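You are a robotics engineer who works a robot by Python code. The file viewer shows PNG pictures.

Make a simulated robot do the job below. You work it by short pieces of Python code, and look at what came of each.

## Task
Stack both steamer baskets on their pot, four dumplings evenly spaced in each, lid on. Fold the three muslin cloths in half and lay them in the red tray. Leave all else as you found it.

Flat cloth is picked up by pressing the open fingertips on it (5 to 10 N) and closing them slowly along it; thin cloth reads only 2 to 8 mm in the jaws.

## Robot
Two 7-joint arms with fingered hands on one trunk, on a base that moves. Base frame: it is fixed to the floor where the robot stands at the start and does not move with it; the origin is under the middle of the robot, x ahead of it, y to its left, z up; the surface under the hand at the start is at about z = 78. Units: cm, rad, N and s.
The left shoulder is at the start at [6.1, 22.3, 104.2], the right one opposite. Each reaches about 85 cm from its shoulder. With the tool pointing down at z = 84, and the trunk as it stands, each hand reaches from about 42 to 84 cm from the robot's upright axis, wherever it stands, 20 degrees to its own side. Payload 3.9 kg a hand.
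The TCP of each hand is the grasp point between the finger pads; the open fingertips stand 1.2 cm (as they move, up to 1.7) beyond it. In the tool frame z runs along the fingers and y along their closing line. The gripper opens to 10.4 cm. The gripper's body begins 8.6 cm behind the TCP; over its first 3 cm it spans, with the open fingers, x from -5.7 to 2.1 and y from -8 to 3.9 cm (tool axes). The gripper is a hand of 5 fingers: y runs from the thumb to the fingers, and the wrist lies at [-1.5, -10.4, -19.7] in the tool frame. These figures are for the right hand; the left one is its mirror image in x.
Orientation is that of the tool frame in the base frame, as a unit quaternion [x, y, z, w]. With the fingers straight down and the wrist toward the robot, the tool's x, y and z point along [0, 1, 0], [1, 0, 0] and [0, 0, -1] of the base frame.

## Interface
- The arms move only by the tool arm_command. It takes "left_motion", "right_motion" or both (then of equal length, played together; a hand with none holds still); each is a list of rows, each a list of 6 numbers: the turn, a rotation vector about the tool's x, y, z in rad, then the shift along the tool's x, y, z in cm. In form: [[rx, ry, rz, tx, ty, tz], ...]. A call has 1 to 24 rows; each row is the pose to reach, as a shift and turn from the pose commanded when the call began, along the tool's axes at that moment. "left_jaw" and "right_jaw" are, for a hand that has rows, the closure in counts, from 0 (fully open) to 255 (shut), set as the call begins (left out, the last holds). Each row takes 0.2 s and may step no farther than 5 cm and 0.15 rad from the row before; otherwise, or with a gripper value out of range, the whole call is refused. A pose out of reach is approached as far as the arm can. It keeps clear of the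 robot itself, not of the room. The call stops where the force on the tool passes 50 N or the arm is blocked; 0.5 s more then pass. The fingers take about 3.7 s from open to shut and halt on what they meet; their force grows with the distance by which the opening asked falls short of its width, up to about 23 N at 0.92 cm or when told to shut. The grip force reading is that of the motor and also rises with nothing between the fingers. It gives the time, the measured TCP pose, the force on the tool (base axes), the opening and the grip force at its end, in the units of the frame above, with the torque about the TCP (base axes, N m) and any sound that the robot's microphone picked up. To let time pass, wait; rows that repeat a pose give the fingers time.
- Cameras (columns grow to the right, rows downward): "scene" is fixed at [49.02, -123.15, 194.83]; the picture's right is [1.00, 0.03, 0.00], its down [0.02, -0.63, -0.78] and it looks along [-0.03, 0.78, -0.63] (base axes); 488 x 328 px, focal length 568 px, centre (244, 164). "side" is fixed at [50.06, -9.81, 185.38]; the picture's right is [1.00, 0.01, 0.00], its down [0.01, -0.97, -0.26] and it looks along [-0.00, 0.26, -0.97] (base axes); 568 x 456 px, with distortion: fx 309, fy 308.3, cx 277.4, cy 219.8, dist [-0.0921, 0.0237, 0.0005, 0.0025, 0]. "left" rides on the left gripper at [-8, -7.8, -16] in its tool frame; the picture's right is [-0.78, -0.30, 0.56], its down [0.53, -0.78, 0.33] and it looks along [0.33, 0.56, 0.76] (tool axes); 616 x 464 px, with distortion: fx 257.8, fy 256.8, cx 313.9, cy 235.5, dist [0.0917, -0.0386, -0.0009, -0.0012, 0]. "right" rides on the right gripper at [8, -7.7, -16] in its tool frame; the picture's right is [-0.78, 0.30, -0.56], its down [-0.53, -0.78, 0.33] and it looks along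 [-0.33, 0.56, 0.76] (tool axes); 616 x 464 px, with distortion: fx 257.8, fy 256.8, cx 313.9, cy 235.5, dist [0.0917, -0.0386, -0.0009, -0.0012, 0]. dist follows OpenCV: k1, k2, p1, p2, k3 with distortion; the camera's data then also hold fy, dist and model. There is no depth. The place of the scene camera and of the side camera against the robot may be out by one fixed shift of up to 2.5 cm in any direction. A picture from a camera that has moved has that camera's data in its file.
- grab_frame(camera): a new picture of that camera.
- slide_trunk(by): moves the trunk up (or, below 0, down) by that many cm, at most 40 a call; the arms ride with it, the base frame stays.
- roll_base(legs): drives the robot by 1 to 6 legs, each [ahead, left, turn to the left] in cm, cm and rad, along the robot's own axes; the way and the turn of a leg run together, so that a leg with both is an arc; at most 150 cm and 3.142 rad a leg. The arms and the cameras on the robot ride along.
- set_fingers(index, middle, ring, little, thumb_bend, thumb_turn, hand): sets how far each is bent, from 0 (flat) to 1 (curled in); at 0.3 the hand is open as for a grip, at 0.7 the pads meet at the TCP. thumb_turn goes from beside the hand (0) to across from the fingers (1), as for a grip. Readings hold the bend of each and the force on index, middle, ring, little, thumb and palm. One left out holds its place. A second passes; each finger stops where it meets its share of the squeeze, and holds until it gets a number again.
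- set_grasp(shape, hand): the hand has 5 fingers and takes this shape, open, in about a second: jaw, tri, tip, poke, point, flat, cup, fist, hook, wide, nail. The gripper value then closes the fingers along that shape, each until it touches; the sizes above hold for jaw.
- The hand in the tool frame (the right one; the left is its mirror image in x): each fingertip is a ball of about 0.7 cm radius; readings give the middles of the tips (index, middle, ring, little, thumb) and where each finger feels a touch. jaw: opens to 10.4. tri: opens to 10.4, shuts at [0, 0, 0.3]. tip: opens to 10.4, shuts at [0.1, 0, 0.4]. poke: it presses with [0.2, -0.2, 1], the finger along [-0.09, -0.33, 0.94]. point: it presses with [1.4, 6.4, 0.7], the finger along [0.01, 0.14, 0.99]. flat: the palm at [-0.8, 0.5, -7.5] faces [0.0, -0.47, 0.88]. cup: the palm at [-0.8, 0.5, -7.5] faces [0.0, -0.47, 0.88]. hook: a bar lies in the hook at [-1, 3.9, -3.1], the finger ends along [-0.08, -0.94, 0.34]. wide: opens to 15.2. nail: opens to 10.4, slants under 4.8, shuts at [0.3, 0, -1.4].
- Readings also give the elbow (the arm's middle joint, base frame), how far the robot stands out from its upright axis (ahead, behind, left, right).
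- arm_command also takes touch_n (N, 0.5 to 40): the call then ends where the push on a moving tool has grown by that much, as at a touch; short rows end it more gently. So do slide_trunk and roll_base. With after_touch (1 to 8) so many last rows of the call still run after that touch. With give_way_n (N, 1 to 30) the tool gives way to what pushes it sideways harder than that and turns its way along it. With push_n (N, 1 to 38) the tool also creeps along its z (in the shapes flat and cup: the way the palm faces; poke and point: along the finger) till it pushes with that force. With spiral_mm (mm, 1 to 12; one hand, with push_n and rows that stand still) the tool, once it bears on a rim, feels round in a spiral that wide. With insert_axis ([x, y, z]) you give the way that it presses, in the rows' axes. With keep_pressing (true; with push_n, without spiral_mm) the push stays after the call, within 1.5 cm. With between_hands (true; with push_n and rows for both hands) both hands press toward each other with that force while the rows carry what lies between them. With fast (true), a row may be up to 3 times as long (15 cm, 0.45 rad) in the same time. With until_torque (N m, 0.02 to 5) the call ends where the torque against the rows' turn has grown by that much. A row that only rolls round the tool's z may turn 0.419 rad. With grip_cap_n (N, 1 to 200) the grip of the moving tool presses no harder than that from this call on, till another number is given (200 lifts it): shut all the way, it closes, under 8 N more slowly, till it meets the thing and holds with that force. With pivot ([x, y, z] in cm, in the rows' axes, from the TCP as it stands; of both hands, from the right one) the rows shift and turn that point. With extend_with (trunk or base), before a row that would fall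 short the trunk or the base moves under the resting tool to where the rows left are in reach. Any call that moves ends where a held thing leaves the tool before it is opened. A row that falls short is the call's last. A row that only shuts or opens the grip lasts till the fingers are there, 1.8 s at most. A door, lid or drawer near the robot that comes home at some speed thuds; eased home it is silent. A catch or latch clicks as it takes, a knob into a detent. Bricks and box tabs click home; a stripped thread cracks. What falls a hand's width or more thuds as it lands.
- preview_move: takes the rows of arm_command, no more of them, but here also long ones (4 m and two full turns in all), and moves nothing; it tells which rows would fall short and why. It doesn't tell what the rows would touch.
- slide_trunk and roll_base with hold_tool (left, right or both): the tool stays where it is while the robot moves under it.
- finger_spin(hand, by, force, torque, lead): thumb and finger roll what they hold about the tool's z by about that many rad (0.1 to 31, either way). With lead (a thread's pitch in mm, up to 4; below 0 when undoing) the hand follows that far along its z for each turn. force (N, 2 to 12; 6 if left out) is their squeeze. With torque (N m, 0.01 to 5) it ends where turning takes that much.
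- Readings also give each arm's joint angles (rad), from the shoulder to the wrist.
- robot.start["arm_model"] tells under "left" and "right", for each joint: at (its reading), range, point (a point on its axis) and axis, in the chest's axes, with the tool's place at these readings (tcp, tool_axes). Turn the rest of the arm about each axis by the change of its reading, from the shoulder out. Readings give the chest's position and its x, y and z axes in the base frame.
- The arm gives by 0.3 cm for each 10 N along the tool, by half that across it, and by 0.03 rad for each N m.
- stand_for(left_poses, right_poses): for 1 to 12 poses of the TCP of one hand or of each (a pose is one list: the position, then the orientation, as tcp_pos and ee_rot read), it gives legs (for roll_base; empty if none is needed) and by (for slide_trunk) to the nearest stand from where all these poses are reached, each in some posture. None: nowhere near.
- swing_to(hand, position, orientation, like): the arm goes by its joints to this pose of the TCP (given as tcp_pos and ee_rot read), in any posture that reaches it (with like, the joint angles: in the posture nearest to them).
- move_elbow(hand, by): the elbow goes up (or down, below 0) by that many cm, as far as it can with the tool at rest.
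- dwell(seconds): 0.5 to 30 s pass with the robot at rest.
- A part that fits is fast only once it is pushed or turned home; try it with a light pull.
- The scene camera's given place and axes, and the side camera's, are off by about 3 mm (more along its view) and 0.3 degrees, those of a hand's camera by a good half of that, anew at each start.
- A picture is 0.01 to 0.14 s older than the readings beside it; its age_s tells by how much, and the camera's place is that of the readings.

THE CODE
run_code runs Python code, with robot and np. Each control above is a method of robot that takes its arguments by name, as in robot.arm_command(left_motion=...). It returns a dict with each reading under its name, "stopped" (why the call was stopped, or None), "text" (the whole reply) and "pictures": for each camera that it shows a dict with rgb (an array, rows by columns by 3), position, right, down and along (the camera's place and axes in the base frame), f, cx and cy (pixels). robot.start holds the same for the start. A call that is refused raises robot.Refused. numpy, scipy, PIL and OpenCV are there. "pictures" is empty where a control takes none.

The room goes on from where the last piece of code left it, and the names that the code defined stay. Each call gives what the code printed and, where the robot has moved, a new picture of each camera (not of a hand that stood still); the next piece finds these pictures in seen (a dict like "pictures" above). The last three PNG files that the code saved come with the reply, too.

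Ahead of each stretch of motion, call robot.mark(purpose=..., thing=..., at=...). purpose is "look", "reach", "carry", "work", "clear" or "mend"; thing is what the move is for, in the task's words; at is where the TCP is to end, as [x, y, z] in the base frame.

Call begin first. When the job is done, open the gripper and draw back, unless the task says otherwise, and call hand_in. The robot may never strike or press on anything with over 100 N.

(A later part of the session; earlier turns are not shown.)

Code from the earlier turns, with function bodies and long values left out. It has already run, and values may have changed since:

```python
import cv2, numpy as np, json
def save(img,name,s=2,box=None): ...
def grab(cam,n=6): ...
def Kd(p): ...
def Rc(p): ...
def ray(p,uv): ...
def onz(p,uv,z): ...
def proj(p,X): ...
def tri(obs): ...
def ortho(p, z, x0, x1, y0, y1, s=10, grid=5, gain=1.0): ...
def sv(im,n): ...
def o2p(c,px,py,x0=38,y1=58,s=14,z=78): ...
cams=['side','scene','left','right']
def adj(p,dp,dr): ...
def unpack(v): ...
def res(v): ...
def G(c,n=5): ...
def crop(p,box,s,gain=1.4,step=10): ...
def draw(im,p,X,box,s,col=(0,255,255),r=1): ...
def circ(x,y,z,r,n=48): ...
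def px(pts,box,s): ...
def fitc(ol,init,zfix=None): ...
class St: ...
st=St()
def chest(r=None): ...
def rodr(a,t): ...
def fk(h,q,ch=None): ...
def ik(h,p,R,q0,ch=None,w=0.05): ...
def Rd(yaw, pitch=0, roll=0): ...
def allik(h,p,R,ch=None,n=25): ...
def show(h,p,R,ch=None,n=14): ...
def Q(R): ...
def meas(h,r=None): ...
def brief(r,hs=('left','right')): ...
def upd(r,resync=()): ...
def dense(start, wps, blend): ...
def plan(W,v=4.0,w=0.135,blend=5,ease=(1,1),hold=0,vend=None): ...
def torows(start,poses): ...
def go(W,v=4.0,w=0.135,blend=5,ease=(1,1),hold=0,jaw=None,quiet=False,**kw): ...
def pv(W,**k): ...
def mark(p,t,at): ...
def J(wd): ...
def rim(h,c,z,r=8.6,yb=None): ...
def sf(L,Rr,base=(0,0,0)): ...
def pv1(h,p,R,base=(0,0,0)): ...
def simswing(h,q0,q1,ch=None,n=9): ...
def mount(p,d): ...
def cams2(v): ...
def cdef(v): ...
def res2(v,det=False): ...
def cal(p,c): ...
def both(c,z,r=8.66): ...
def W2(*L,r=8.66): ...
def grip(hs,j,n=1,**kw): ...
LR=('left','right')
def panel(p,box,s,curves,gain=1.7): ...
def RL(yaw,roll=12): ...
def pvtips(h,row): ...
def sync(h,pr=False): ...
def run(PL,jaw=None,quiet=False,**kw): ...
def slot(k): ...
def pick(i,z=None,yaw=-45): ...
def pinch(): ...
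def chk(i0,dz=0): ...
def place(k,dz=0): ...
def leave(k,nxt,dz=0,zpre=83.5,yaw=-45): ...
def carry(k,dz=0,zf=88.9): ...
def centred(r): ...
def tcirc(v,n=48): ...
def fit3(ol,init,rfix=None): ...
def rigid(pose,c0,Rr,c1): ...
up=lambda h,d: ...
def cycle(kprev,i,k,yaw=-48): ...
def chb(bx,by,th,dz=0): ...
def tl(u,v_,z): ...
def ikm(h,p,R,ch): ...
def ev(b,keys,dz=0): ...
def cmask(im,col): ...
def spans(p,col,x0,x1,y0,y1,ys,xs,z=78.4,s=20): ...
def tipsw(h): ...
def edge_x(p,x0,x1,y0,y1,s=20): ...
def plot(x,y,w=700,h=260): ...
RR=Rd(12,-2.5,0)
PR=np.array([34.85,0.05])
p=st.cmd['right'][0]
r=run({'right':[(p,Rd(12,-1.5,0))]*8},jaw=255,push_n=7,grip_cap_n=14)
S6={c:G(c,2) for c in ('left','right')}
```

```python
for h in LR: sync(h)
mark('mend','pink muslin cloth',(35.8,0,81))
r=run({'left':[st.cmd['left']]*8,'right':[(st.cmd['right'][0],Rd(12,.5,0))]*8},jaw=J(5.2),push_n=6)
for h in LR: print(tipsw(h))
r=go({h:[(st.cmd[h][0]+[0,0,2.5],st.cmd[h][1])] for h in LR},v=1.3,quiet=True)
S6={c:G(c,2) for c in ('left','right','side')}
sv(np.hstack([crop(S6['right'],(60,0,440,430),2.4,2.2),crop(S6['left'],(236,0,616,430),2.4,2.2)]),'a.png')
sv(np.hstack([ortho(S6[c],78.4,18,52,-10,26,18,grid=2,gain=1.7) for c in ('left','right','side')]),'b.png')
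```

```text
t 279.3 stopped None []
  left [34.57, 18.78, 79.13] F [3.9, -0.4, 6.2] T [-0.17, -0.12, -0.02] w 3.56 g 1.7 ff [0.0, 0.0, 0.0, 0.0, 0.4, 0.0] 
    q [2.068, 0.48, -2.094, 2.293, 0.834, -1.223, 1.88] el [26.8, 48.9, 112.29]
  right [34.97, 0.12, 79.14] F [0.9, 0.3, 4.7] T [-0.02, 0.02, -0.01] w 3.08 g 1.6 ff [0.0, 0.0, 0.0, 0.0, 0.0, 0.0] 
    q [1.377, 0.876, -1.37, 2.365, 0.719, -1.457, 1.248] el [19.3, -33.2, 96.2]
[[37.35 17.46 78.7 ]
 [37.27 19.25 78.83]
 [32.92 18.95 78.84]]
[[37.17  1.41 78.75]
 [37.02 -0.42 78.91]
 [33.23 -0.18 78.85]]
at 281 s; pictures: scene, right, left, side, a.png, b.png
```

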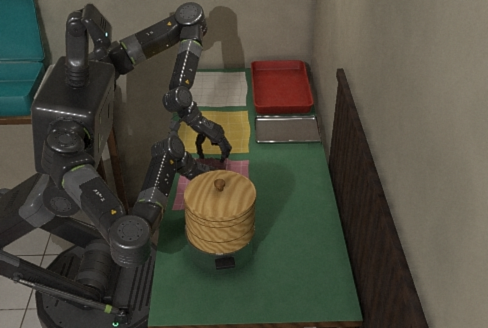

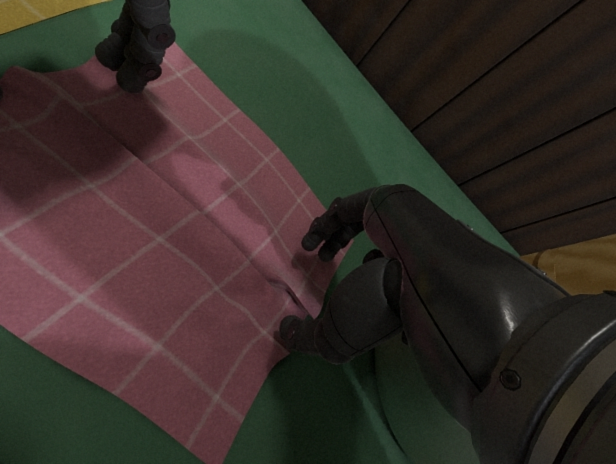

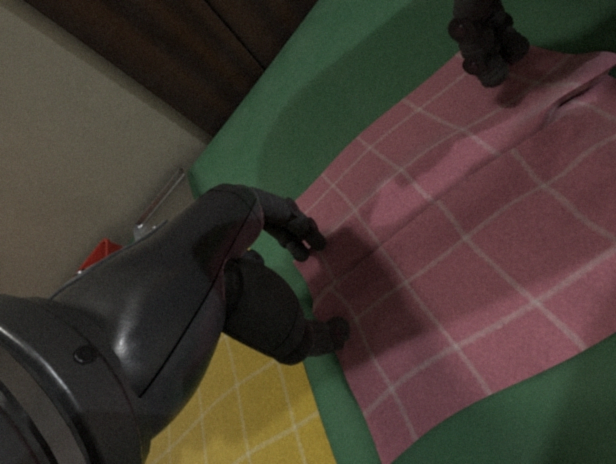

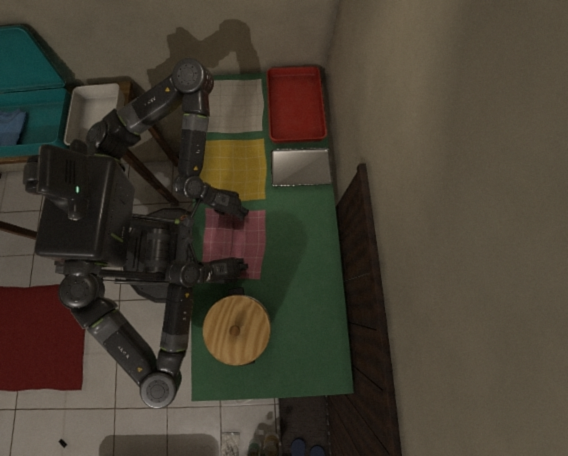

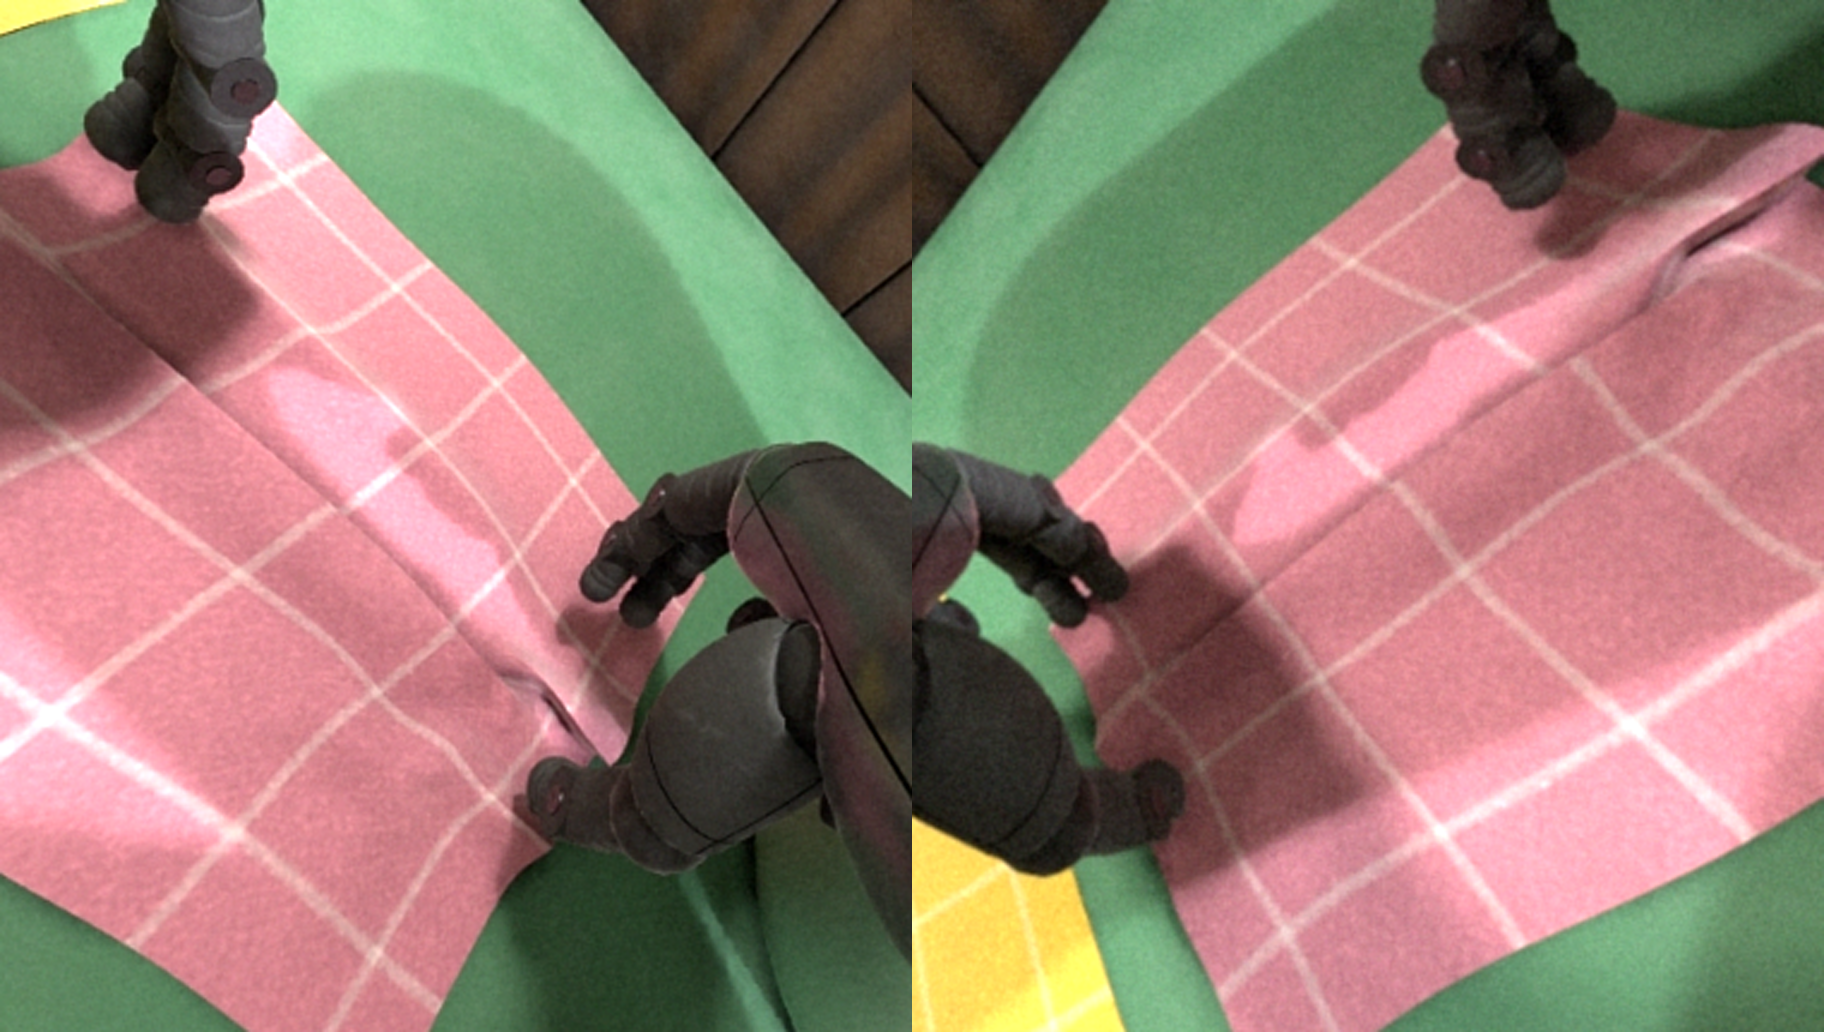

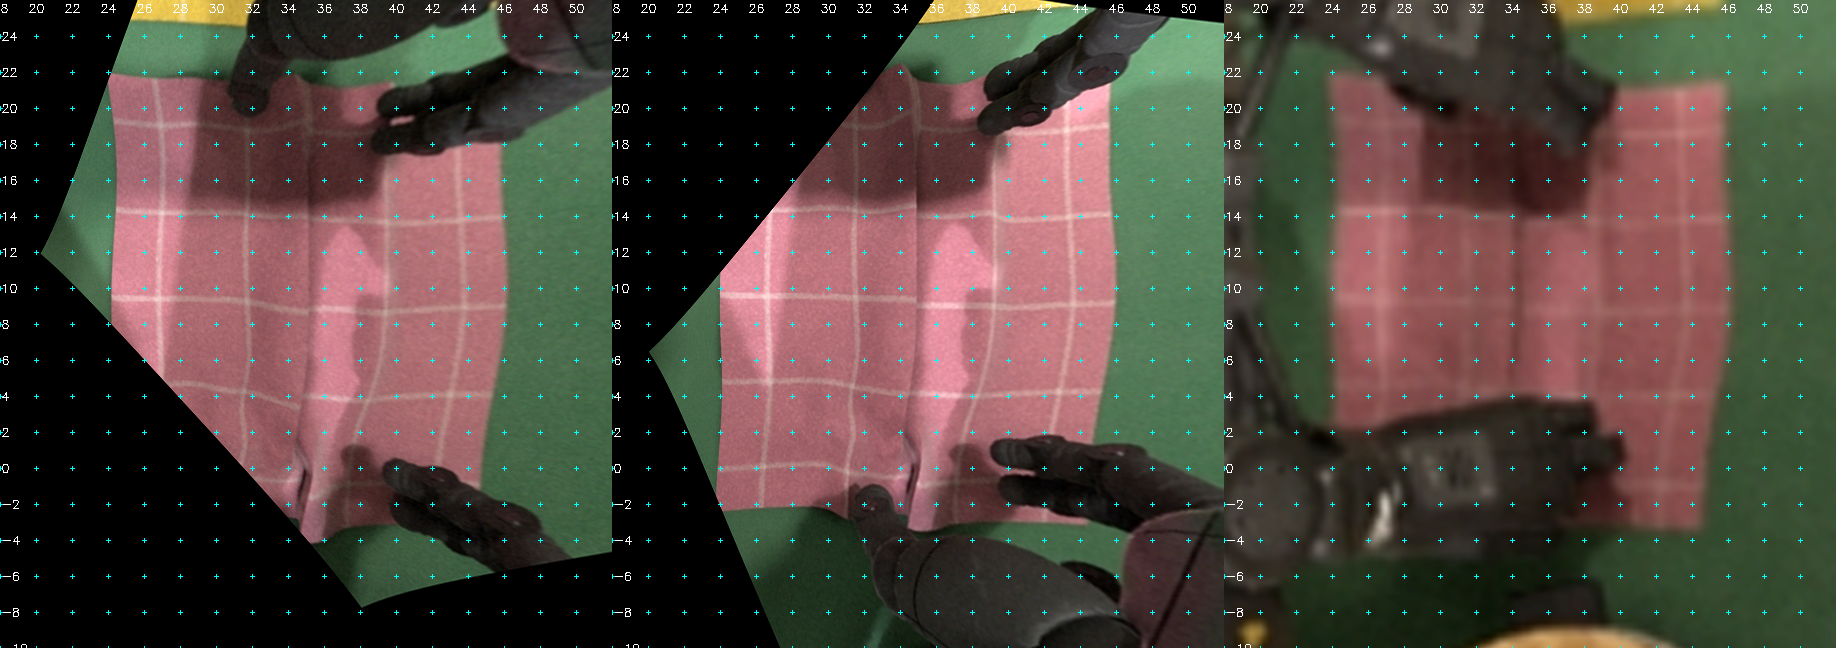

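```python
PR,PLf=np.array([34.3,0.0]),np.array([35.05,18.7]); RR,RLf=Rd(11,-.8,0),Rd(-9,-.8,0)
r=go({'left':[((*PLf,81.4),RLf)],'right':[((*PR,81.4),RR)]},v=1,jaw={'left':J(3.7),'right':J(3.2)},hold=2,quiet=True)
r=go({'left':[((*PLf,79.45),RLf)],'right':[((*PR,79.45),RR)]},v=.8,quiet=True)
r=grip(LR,None,n=3,push_n=7)
for h in LR: print(tipsw(h))
S6={c:G(c,2) for c in ('left','right')}
sv(np.hstack([ortho(S6[c],78.4,22,48,-6,24,26,grid=2,gain=1.9) for c in ('left','right')]),'b.png')
```

```text
t 284.3 stopped None []
  left [35.1, 18.74, 79.16] F [0.3, 2.4, 9.3] T [-0.14, -0.05, -0.03] w 3.61 g 0.1 ff [0.1, 0.0, 0.0, 0.0, 0.2, 0.0] 
    q [2.068, 0.483, -2.086, 2.26, 0.871, -1.197, 1.84] el [26.8, 49.0, 112.3]
  right [34.32, 0.13, 79.17] F [0.0, 0.0, 8.1] T [-0.05, -0.06, -0.02] w 3.26 g 0.1 ff [0.0, 0.0, 0.0, 0.1, 0.0, 0.0] 
    q [1.377, 0.871, -1.365, 2.374, 0.735, -1.484, 1.267] el [19.4, -33.1, 96.1]
[[37.35 17.53 78.77]
 [37.69 19.24 78.74]
 [32.59 19.2  78.93]]
[[36.28  1.41 78.79]
 [36.75 -0.29 78.76]
 [31.99 -0.36 78.9 ]]
at 284 s; pictures: scene, right, left, side, b.png
```

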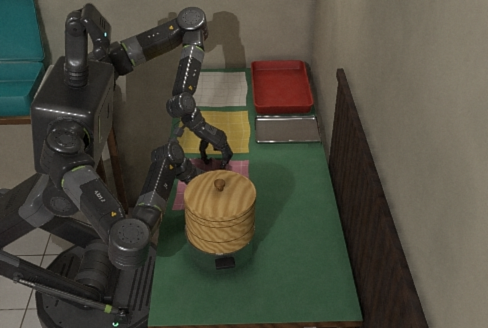

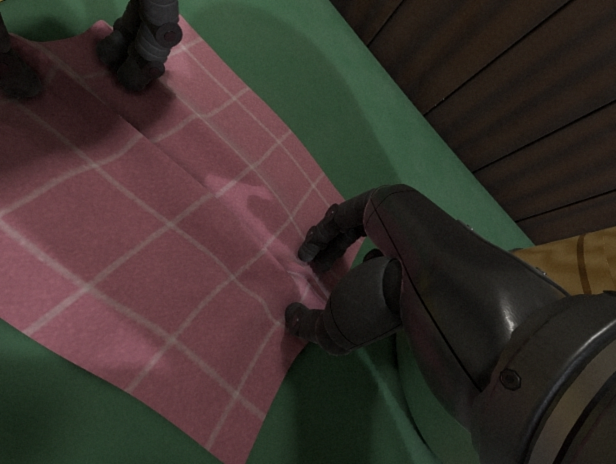

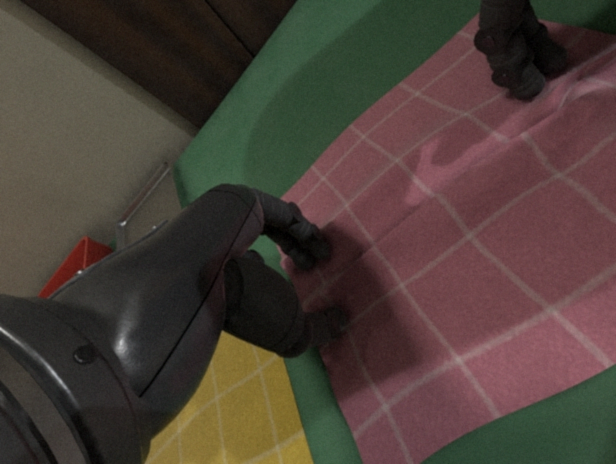

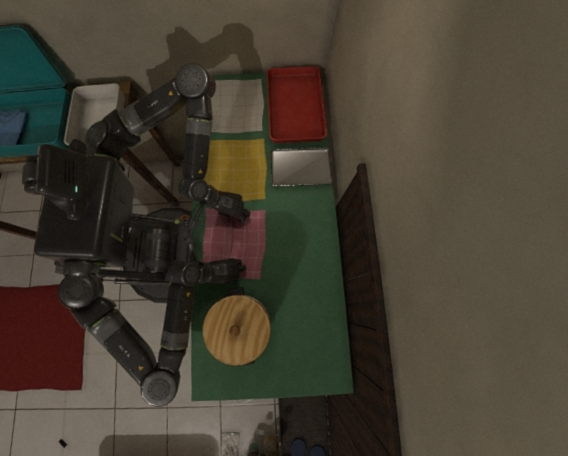

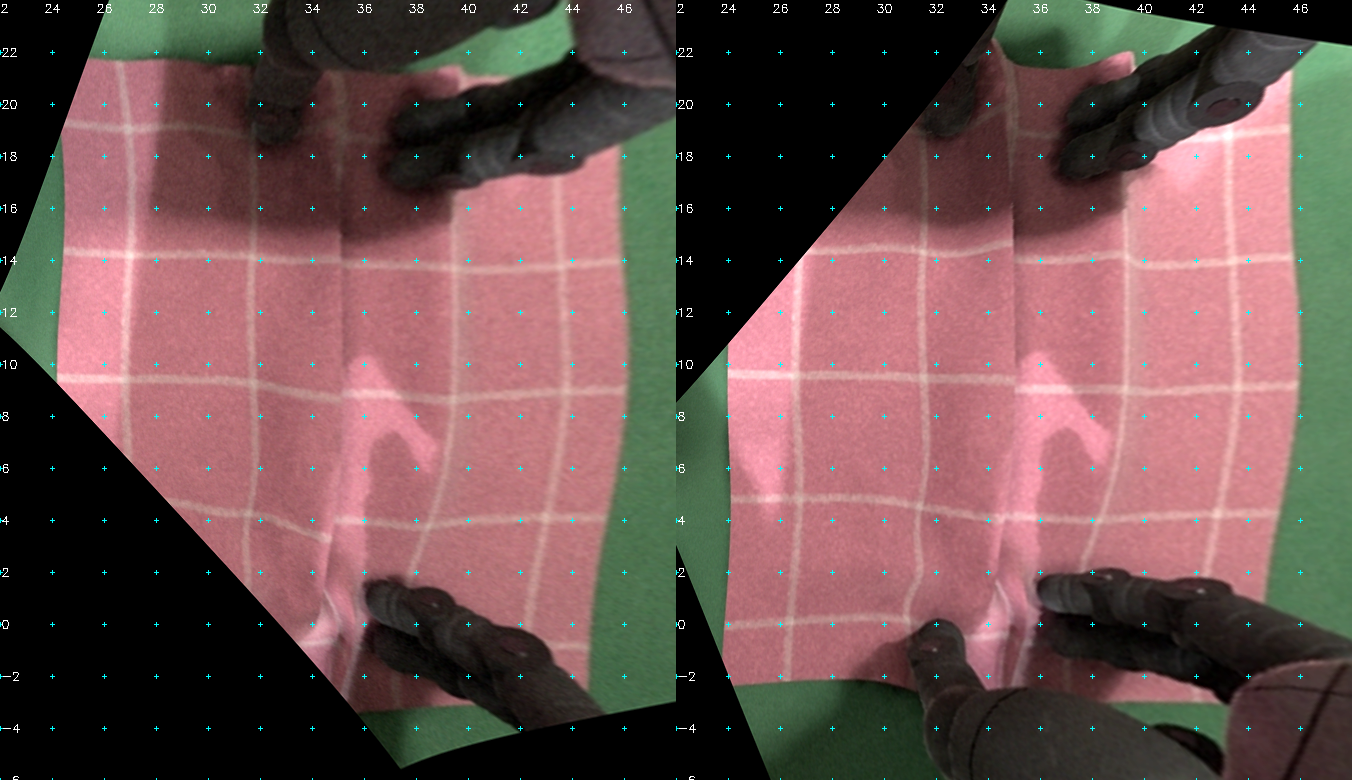

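```python
mark('work','pink muslin cloth',(*PR,79.2))
def close2(poses,push=8,cap=14,tries=3):
    for i in range(tries):
        r=run({h:[poses[h]]*6 for h in poses},jaw=255,push_n=push,grip_cap_n=cap)
        if not r['stopped']: break
        poses={h:(st.cmd[h][0],poses[h][1]) for h in poses}
    for h in poses: print(h,r[h+'_fingertips'][0],r[h+'_fingertips'][1],r[h+'_fingertips'][4])
    return r
r=close2({'left':(st.cmd['left'][0],Rd(-9,0,0)),'right':(st.cmd['right'][0],Rd(11,0.2,0))})
S6={c:G(c,2) for c in ('left','right')}
sv(np.hstack([crop(S6['right'],(30,0,410,430),2.4,2.4),crop(S6['left'],(236,0,616,430),2.4,2.4)]),'a.png')
sv(np.hstack([ortho(S6[c],78.4,22,48,-6,24,26,grid=2,gain=1.9) for c in ('left','right')]),'b.png')
```

```text
t 286.1 stopped None []
  left [35.11, 18.74, 79.15] F [2.0, -0.2, 3.1] T [-0.13, -0.05, -0.03] w 1.87 g 14.1 ff [0.0, 0.0, 0.0, 0.1, 0.0, 0.1] 
    q [2.065, 0.483, -2.086, 2.267, 0.853, -1.208, 1.848] el [26.8, 49.0, 112.2]
  right [34.24, 0.12, 79.23] F [-2.0, -0.1, 6.7] T [-0.06, 0.26, 0.0] w 1.25 g 12.7 ff [0.1, 0.0, 0.0, 0.0, 0.0, 0.1] 
    q [1.374, 0.874, -1.365, 2.384, 0.723, -1.485, 1.272] el [19.3, -33.2, 96.1]
left [-0.76, 1.79, 0.43] [0.89, 0.67, 0.26] [0.03, -1.61, 0.24]
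right [0.96, 1.71, 0.39] [-0.91, 0.23, 0.27] [0.01, -2.0, 0.24]
at 287 s; pictures: scene, right, left, side, a.png, b.png
```

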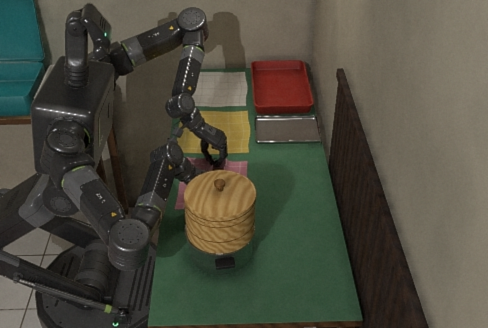

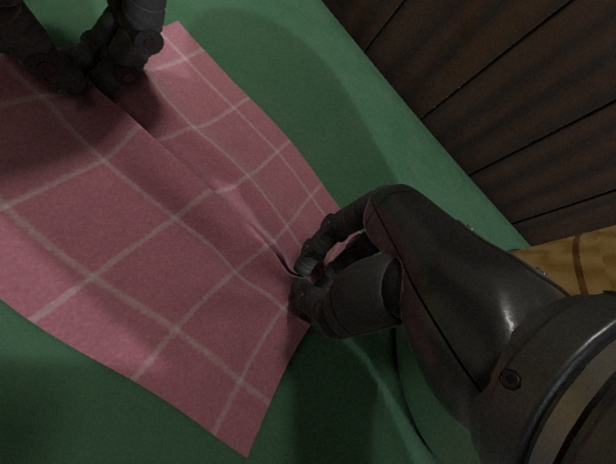

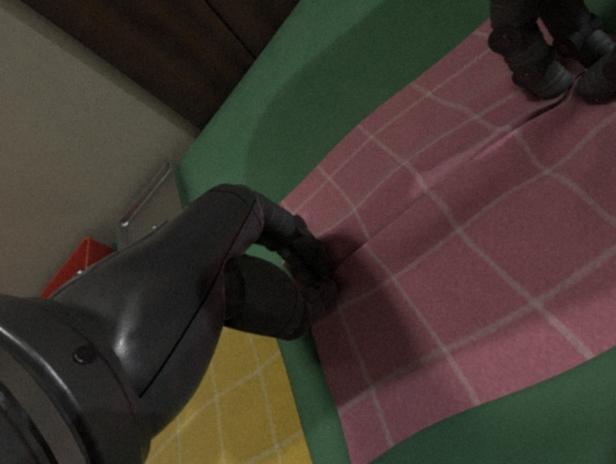

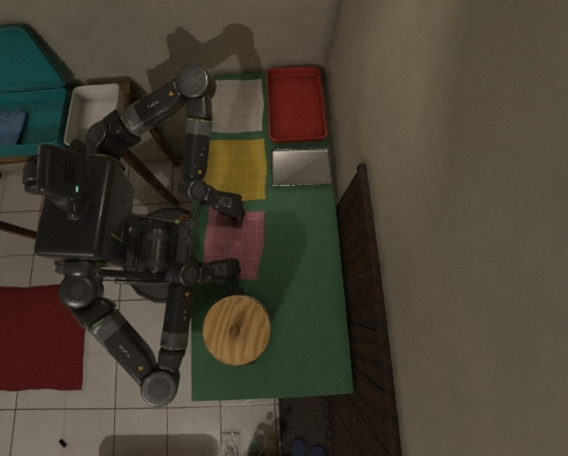

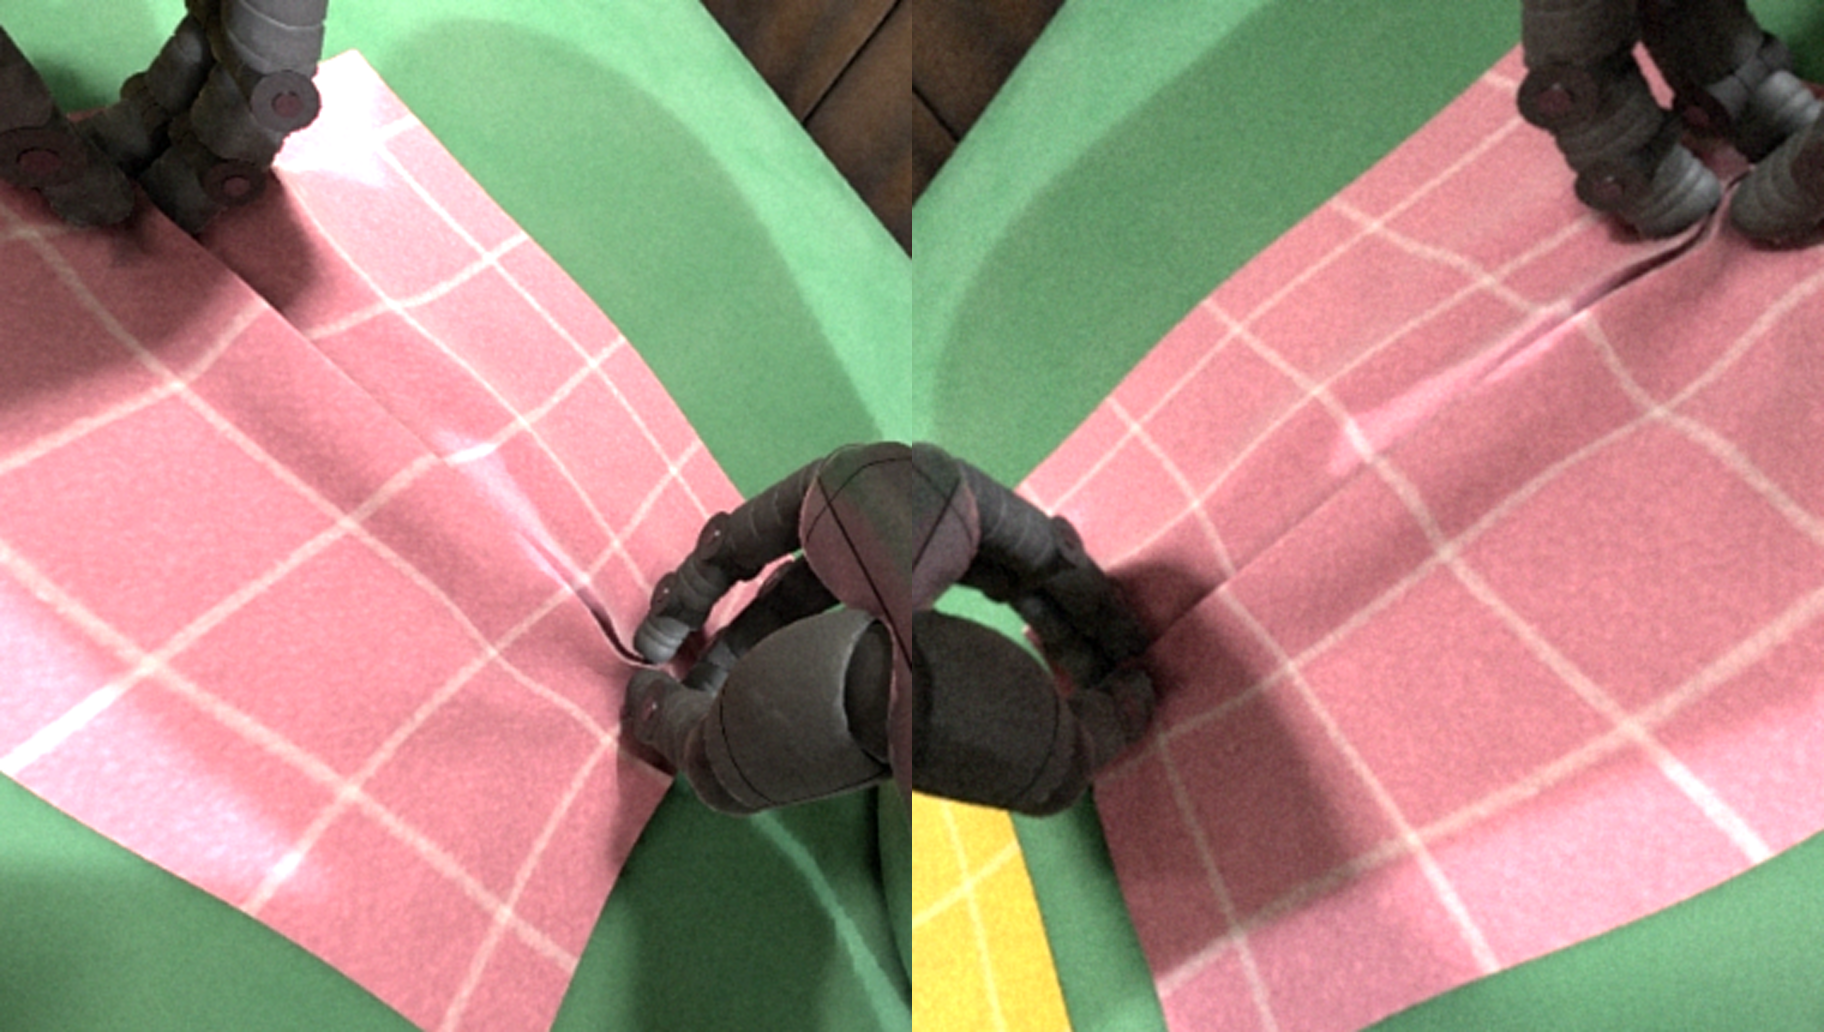

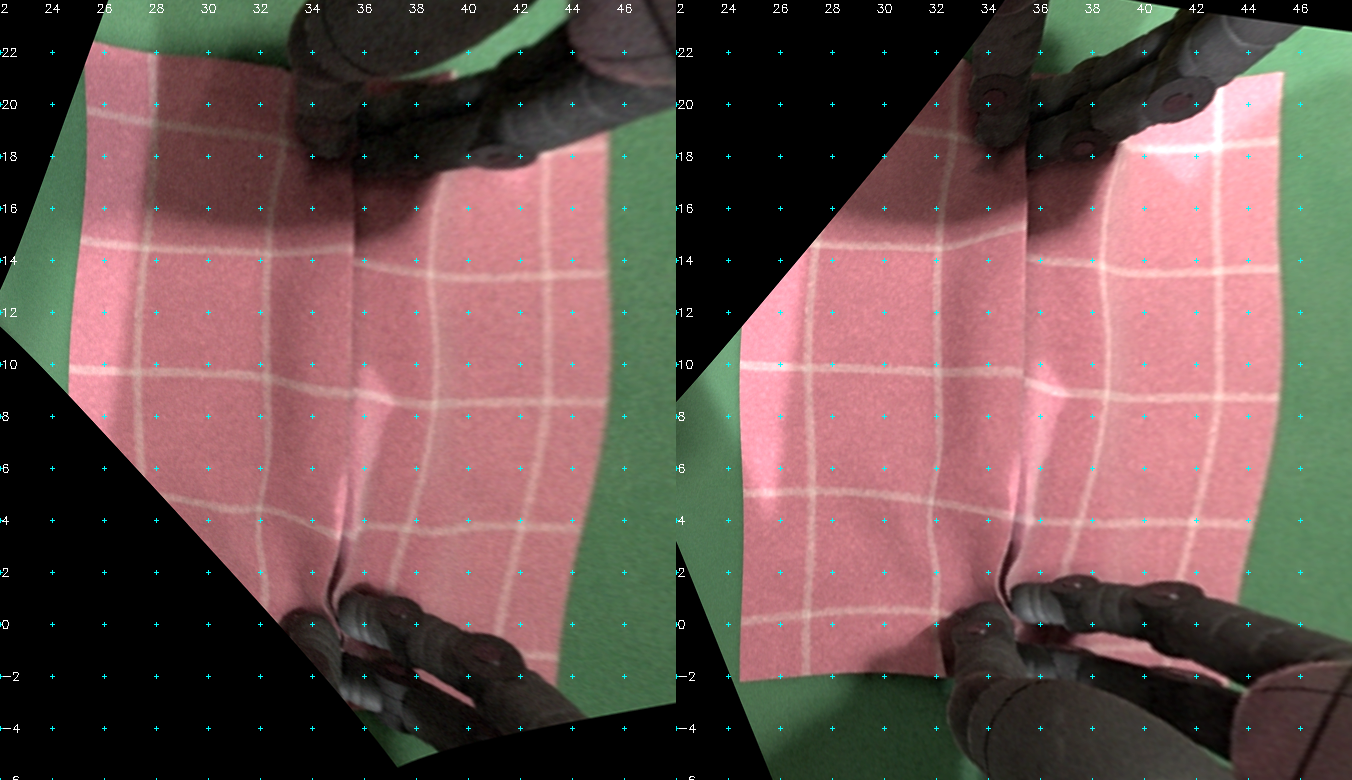

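```python
mark('carry','pink muslin cloth',(34.3,1,95))
for h in LR: sync(h)
r=go({'left':[((35.05,18.7,84),Rd(-9))],'right':[((34.3,0.2,84),Rd(11))]},v=1.0,jaw=255,grip_cap_n=14)
for h in LR: print(h,r[h+'_fingertips'])
S6={c:G(c,1) for c in ('left','right')}
sv(np.hstack([crop(S6['right'],(0,0,410,464),2.2,2.4),crop(S6['left'],(206,0,616,464),2.2,2.4)]),'a.png')
```

```text
t 289.9 stopped None []
  left [35.07, 18.77, 84.0] F [0.1, 0.4, -0.5] T [-0.1, 0.01, -0.04] w 0.33 g 14.4 ff [0.0, 0.1, 0.1, 0.0, 0.0, 0.1] 
    q [2.182, 0.517, -2.009, 2.288, 1.03, -1.216, 1.766] el [25.3, 49.9, 115.3]
  right [34.32, 0.24, 83.98] F [0.2, 0.8, 0.2] T [-0.08, 0.07, -0.03] w 0.51 g 13.7 ff [0.0, 0.0, 0.1, 0.0, 0.0, 0.1] 
    q [1.489, 0.857, -1.286, 2.4, 0.89, -1.571, 1.264] el [20.5, -32.8, 98.5]
left [[-0.81, 0.79, 0.29], [1.08, 0.05, 0.27], [2.49, -0.4, -6.63], [3.72, -0.42, -7.05], [-0.26, -0.49, 0.12]]
right [[0.9, 0.98, 0.3], [-1.19, -0.33, 0.16], [-2.49, -0.35, -6.58], [-3.67, -0.49, -7.06], [0.43, -0.46, 0.0]]
at 290 s; pictures: scene, right, left, side, a.png
```

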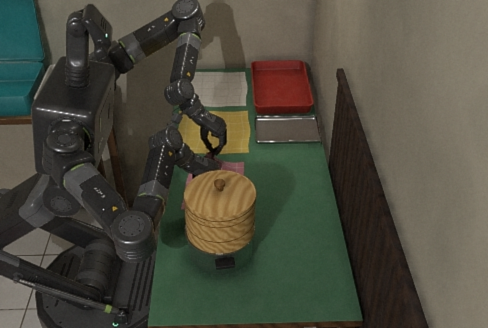

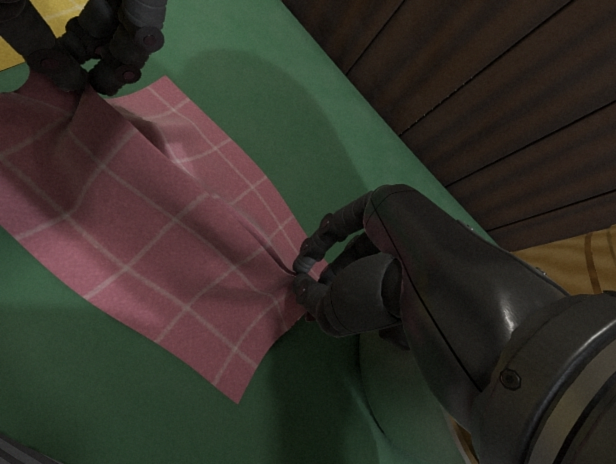

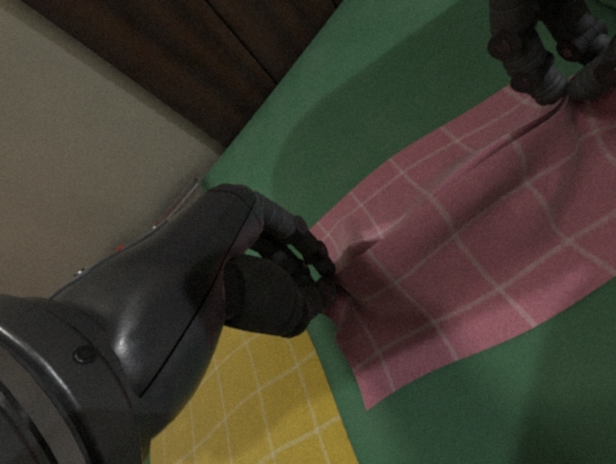

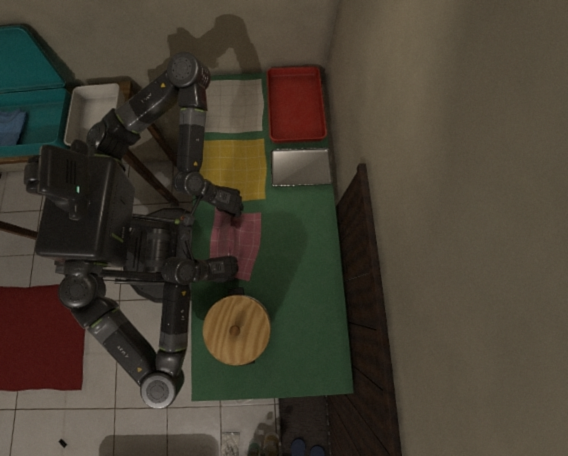

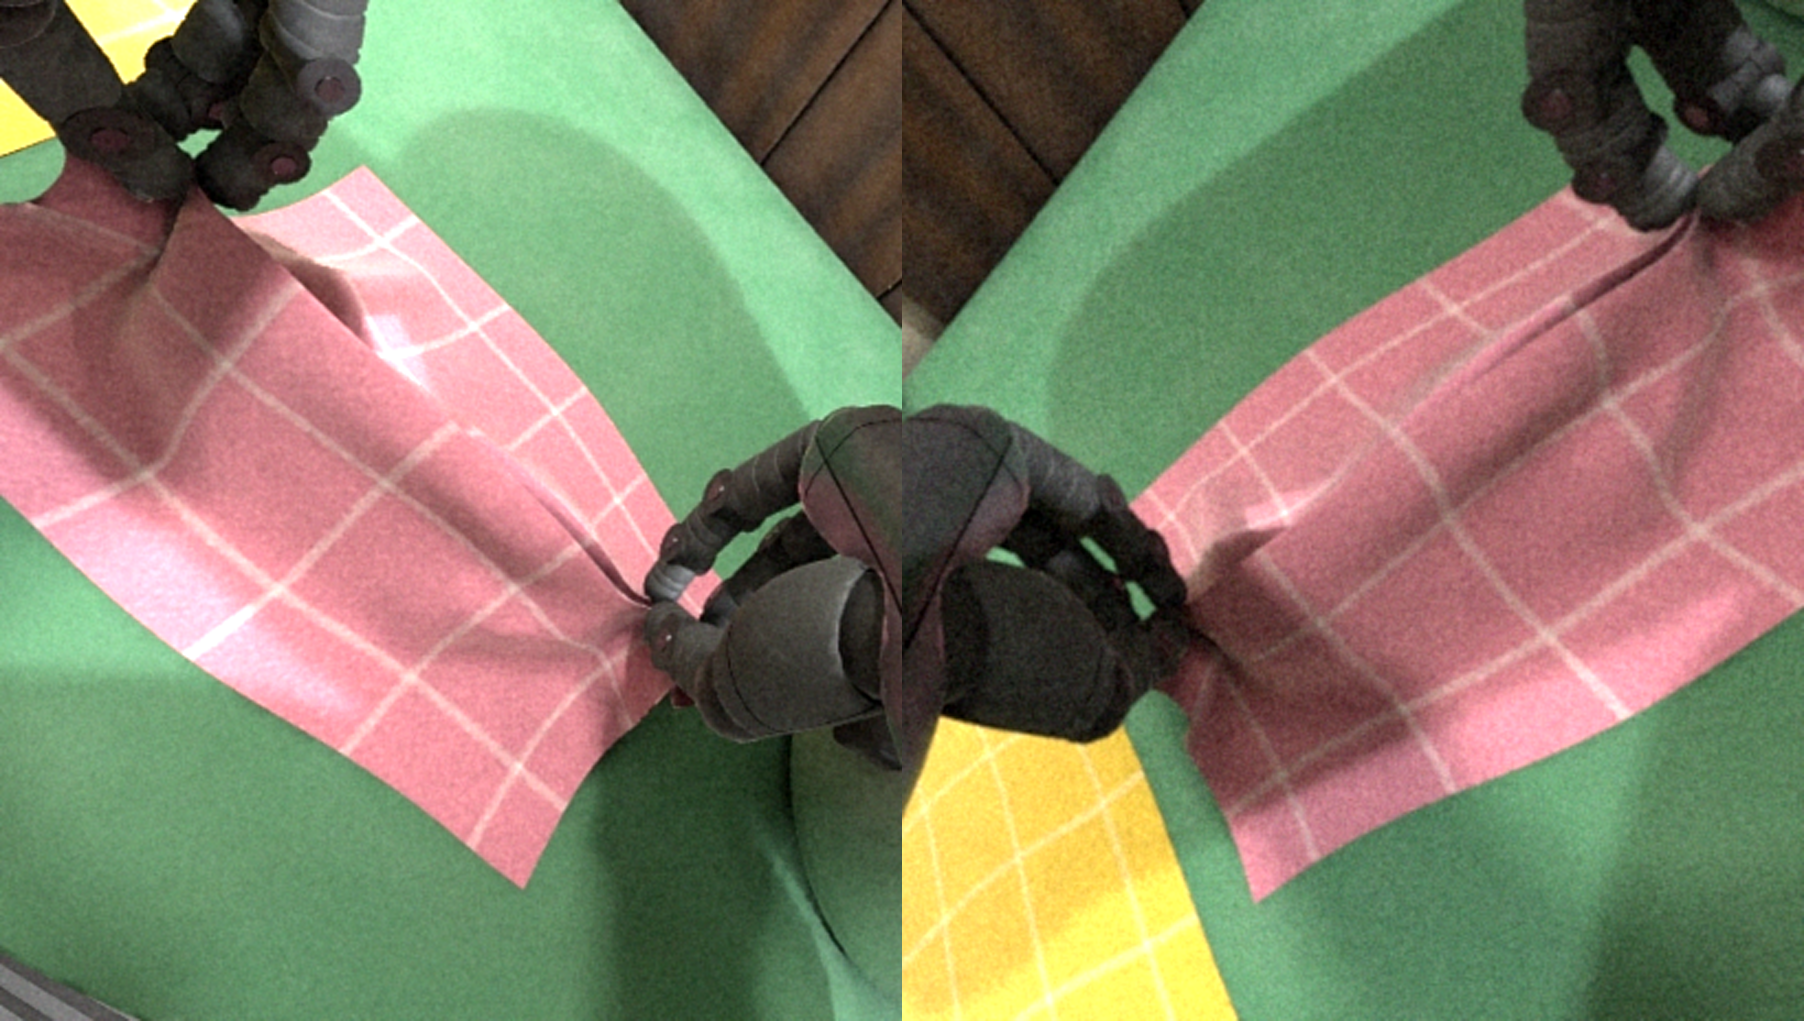

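```python
r=go({'left':[((35.0,19.6,90),Rd(-9)),((36,24.6,97),Rd(-7))],'right':[((34.5,1.0,90),Rd(11)),((36,6,97),Rd(11))]},v=2.0,blend=3,hold=2)
S6={c:G(c,1) for c in cams}
sv(np.hstack([crop(S6['right'],(0,0,410,464),2.2,2.4),crop(S6['left'],(206,0,616,464),2.2,2.4)]),'a.png')
sv(np.hstack([crop(S6['scene'],(160,90,270,200),7,1.8),crop(S6['side'],(180,170,290,280),7,1.8)]),'b.png')
```

```text
t 292.4 stopped None []
  left [36.02, 24.66, 96.94] F [0.1, 0.2, 0.0] T [-0.08, 0.02, -0.04] w 0.33 g 14.0 ff [0.0, 0.0, 0.0, 0.1, 0.0, 0.1] 
    q [2.463, 0.759, -1.88, 2.232, 1.456, -1.257, 1.375] el [17.5, 56.5, 119.9]
  right [36.04, 6.06, 97.02] F [0.1, 0.7, 0.4] T [-0.07, 0.06, -0.03] w 0.51 g 14.2 ff [0.0, 0.0, 0.1, 0.1, 0.1, 0.0] 
    q [1.845, 0.597, -1.196, 2.18, 1.237, -1.742, 1.297] el [26.2, -26.2, 107.3]
at 293 s; pictures: scene, right, left, side, a.png, b.png
```

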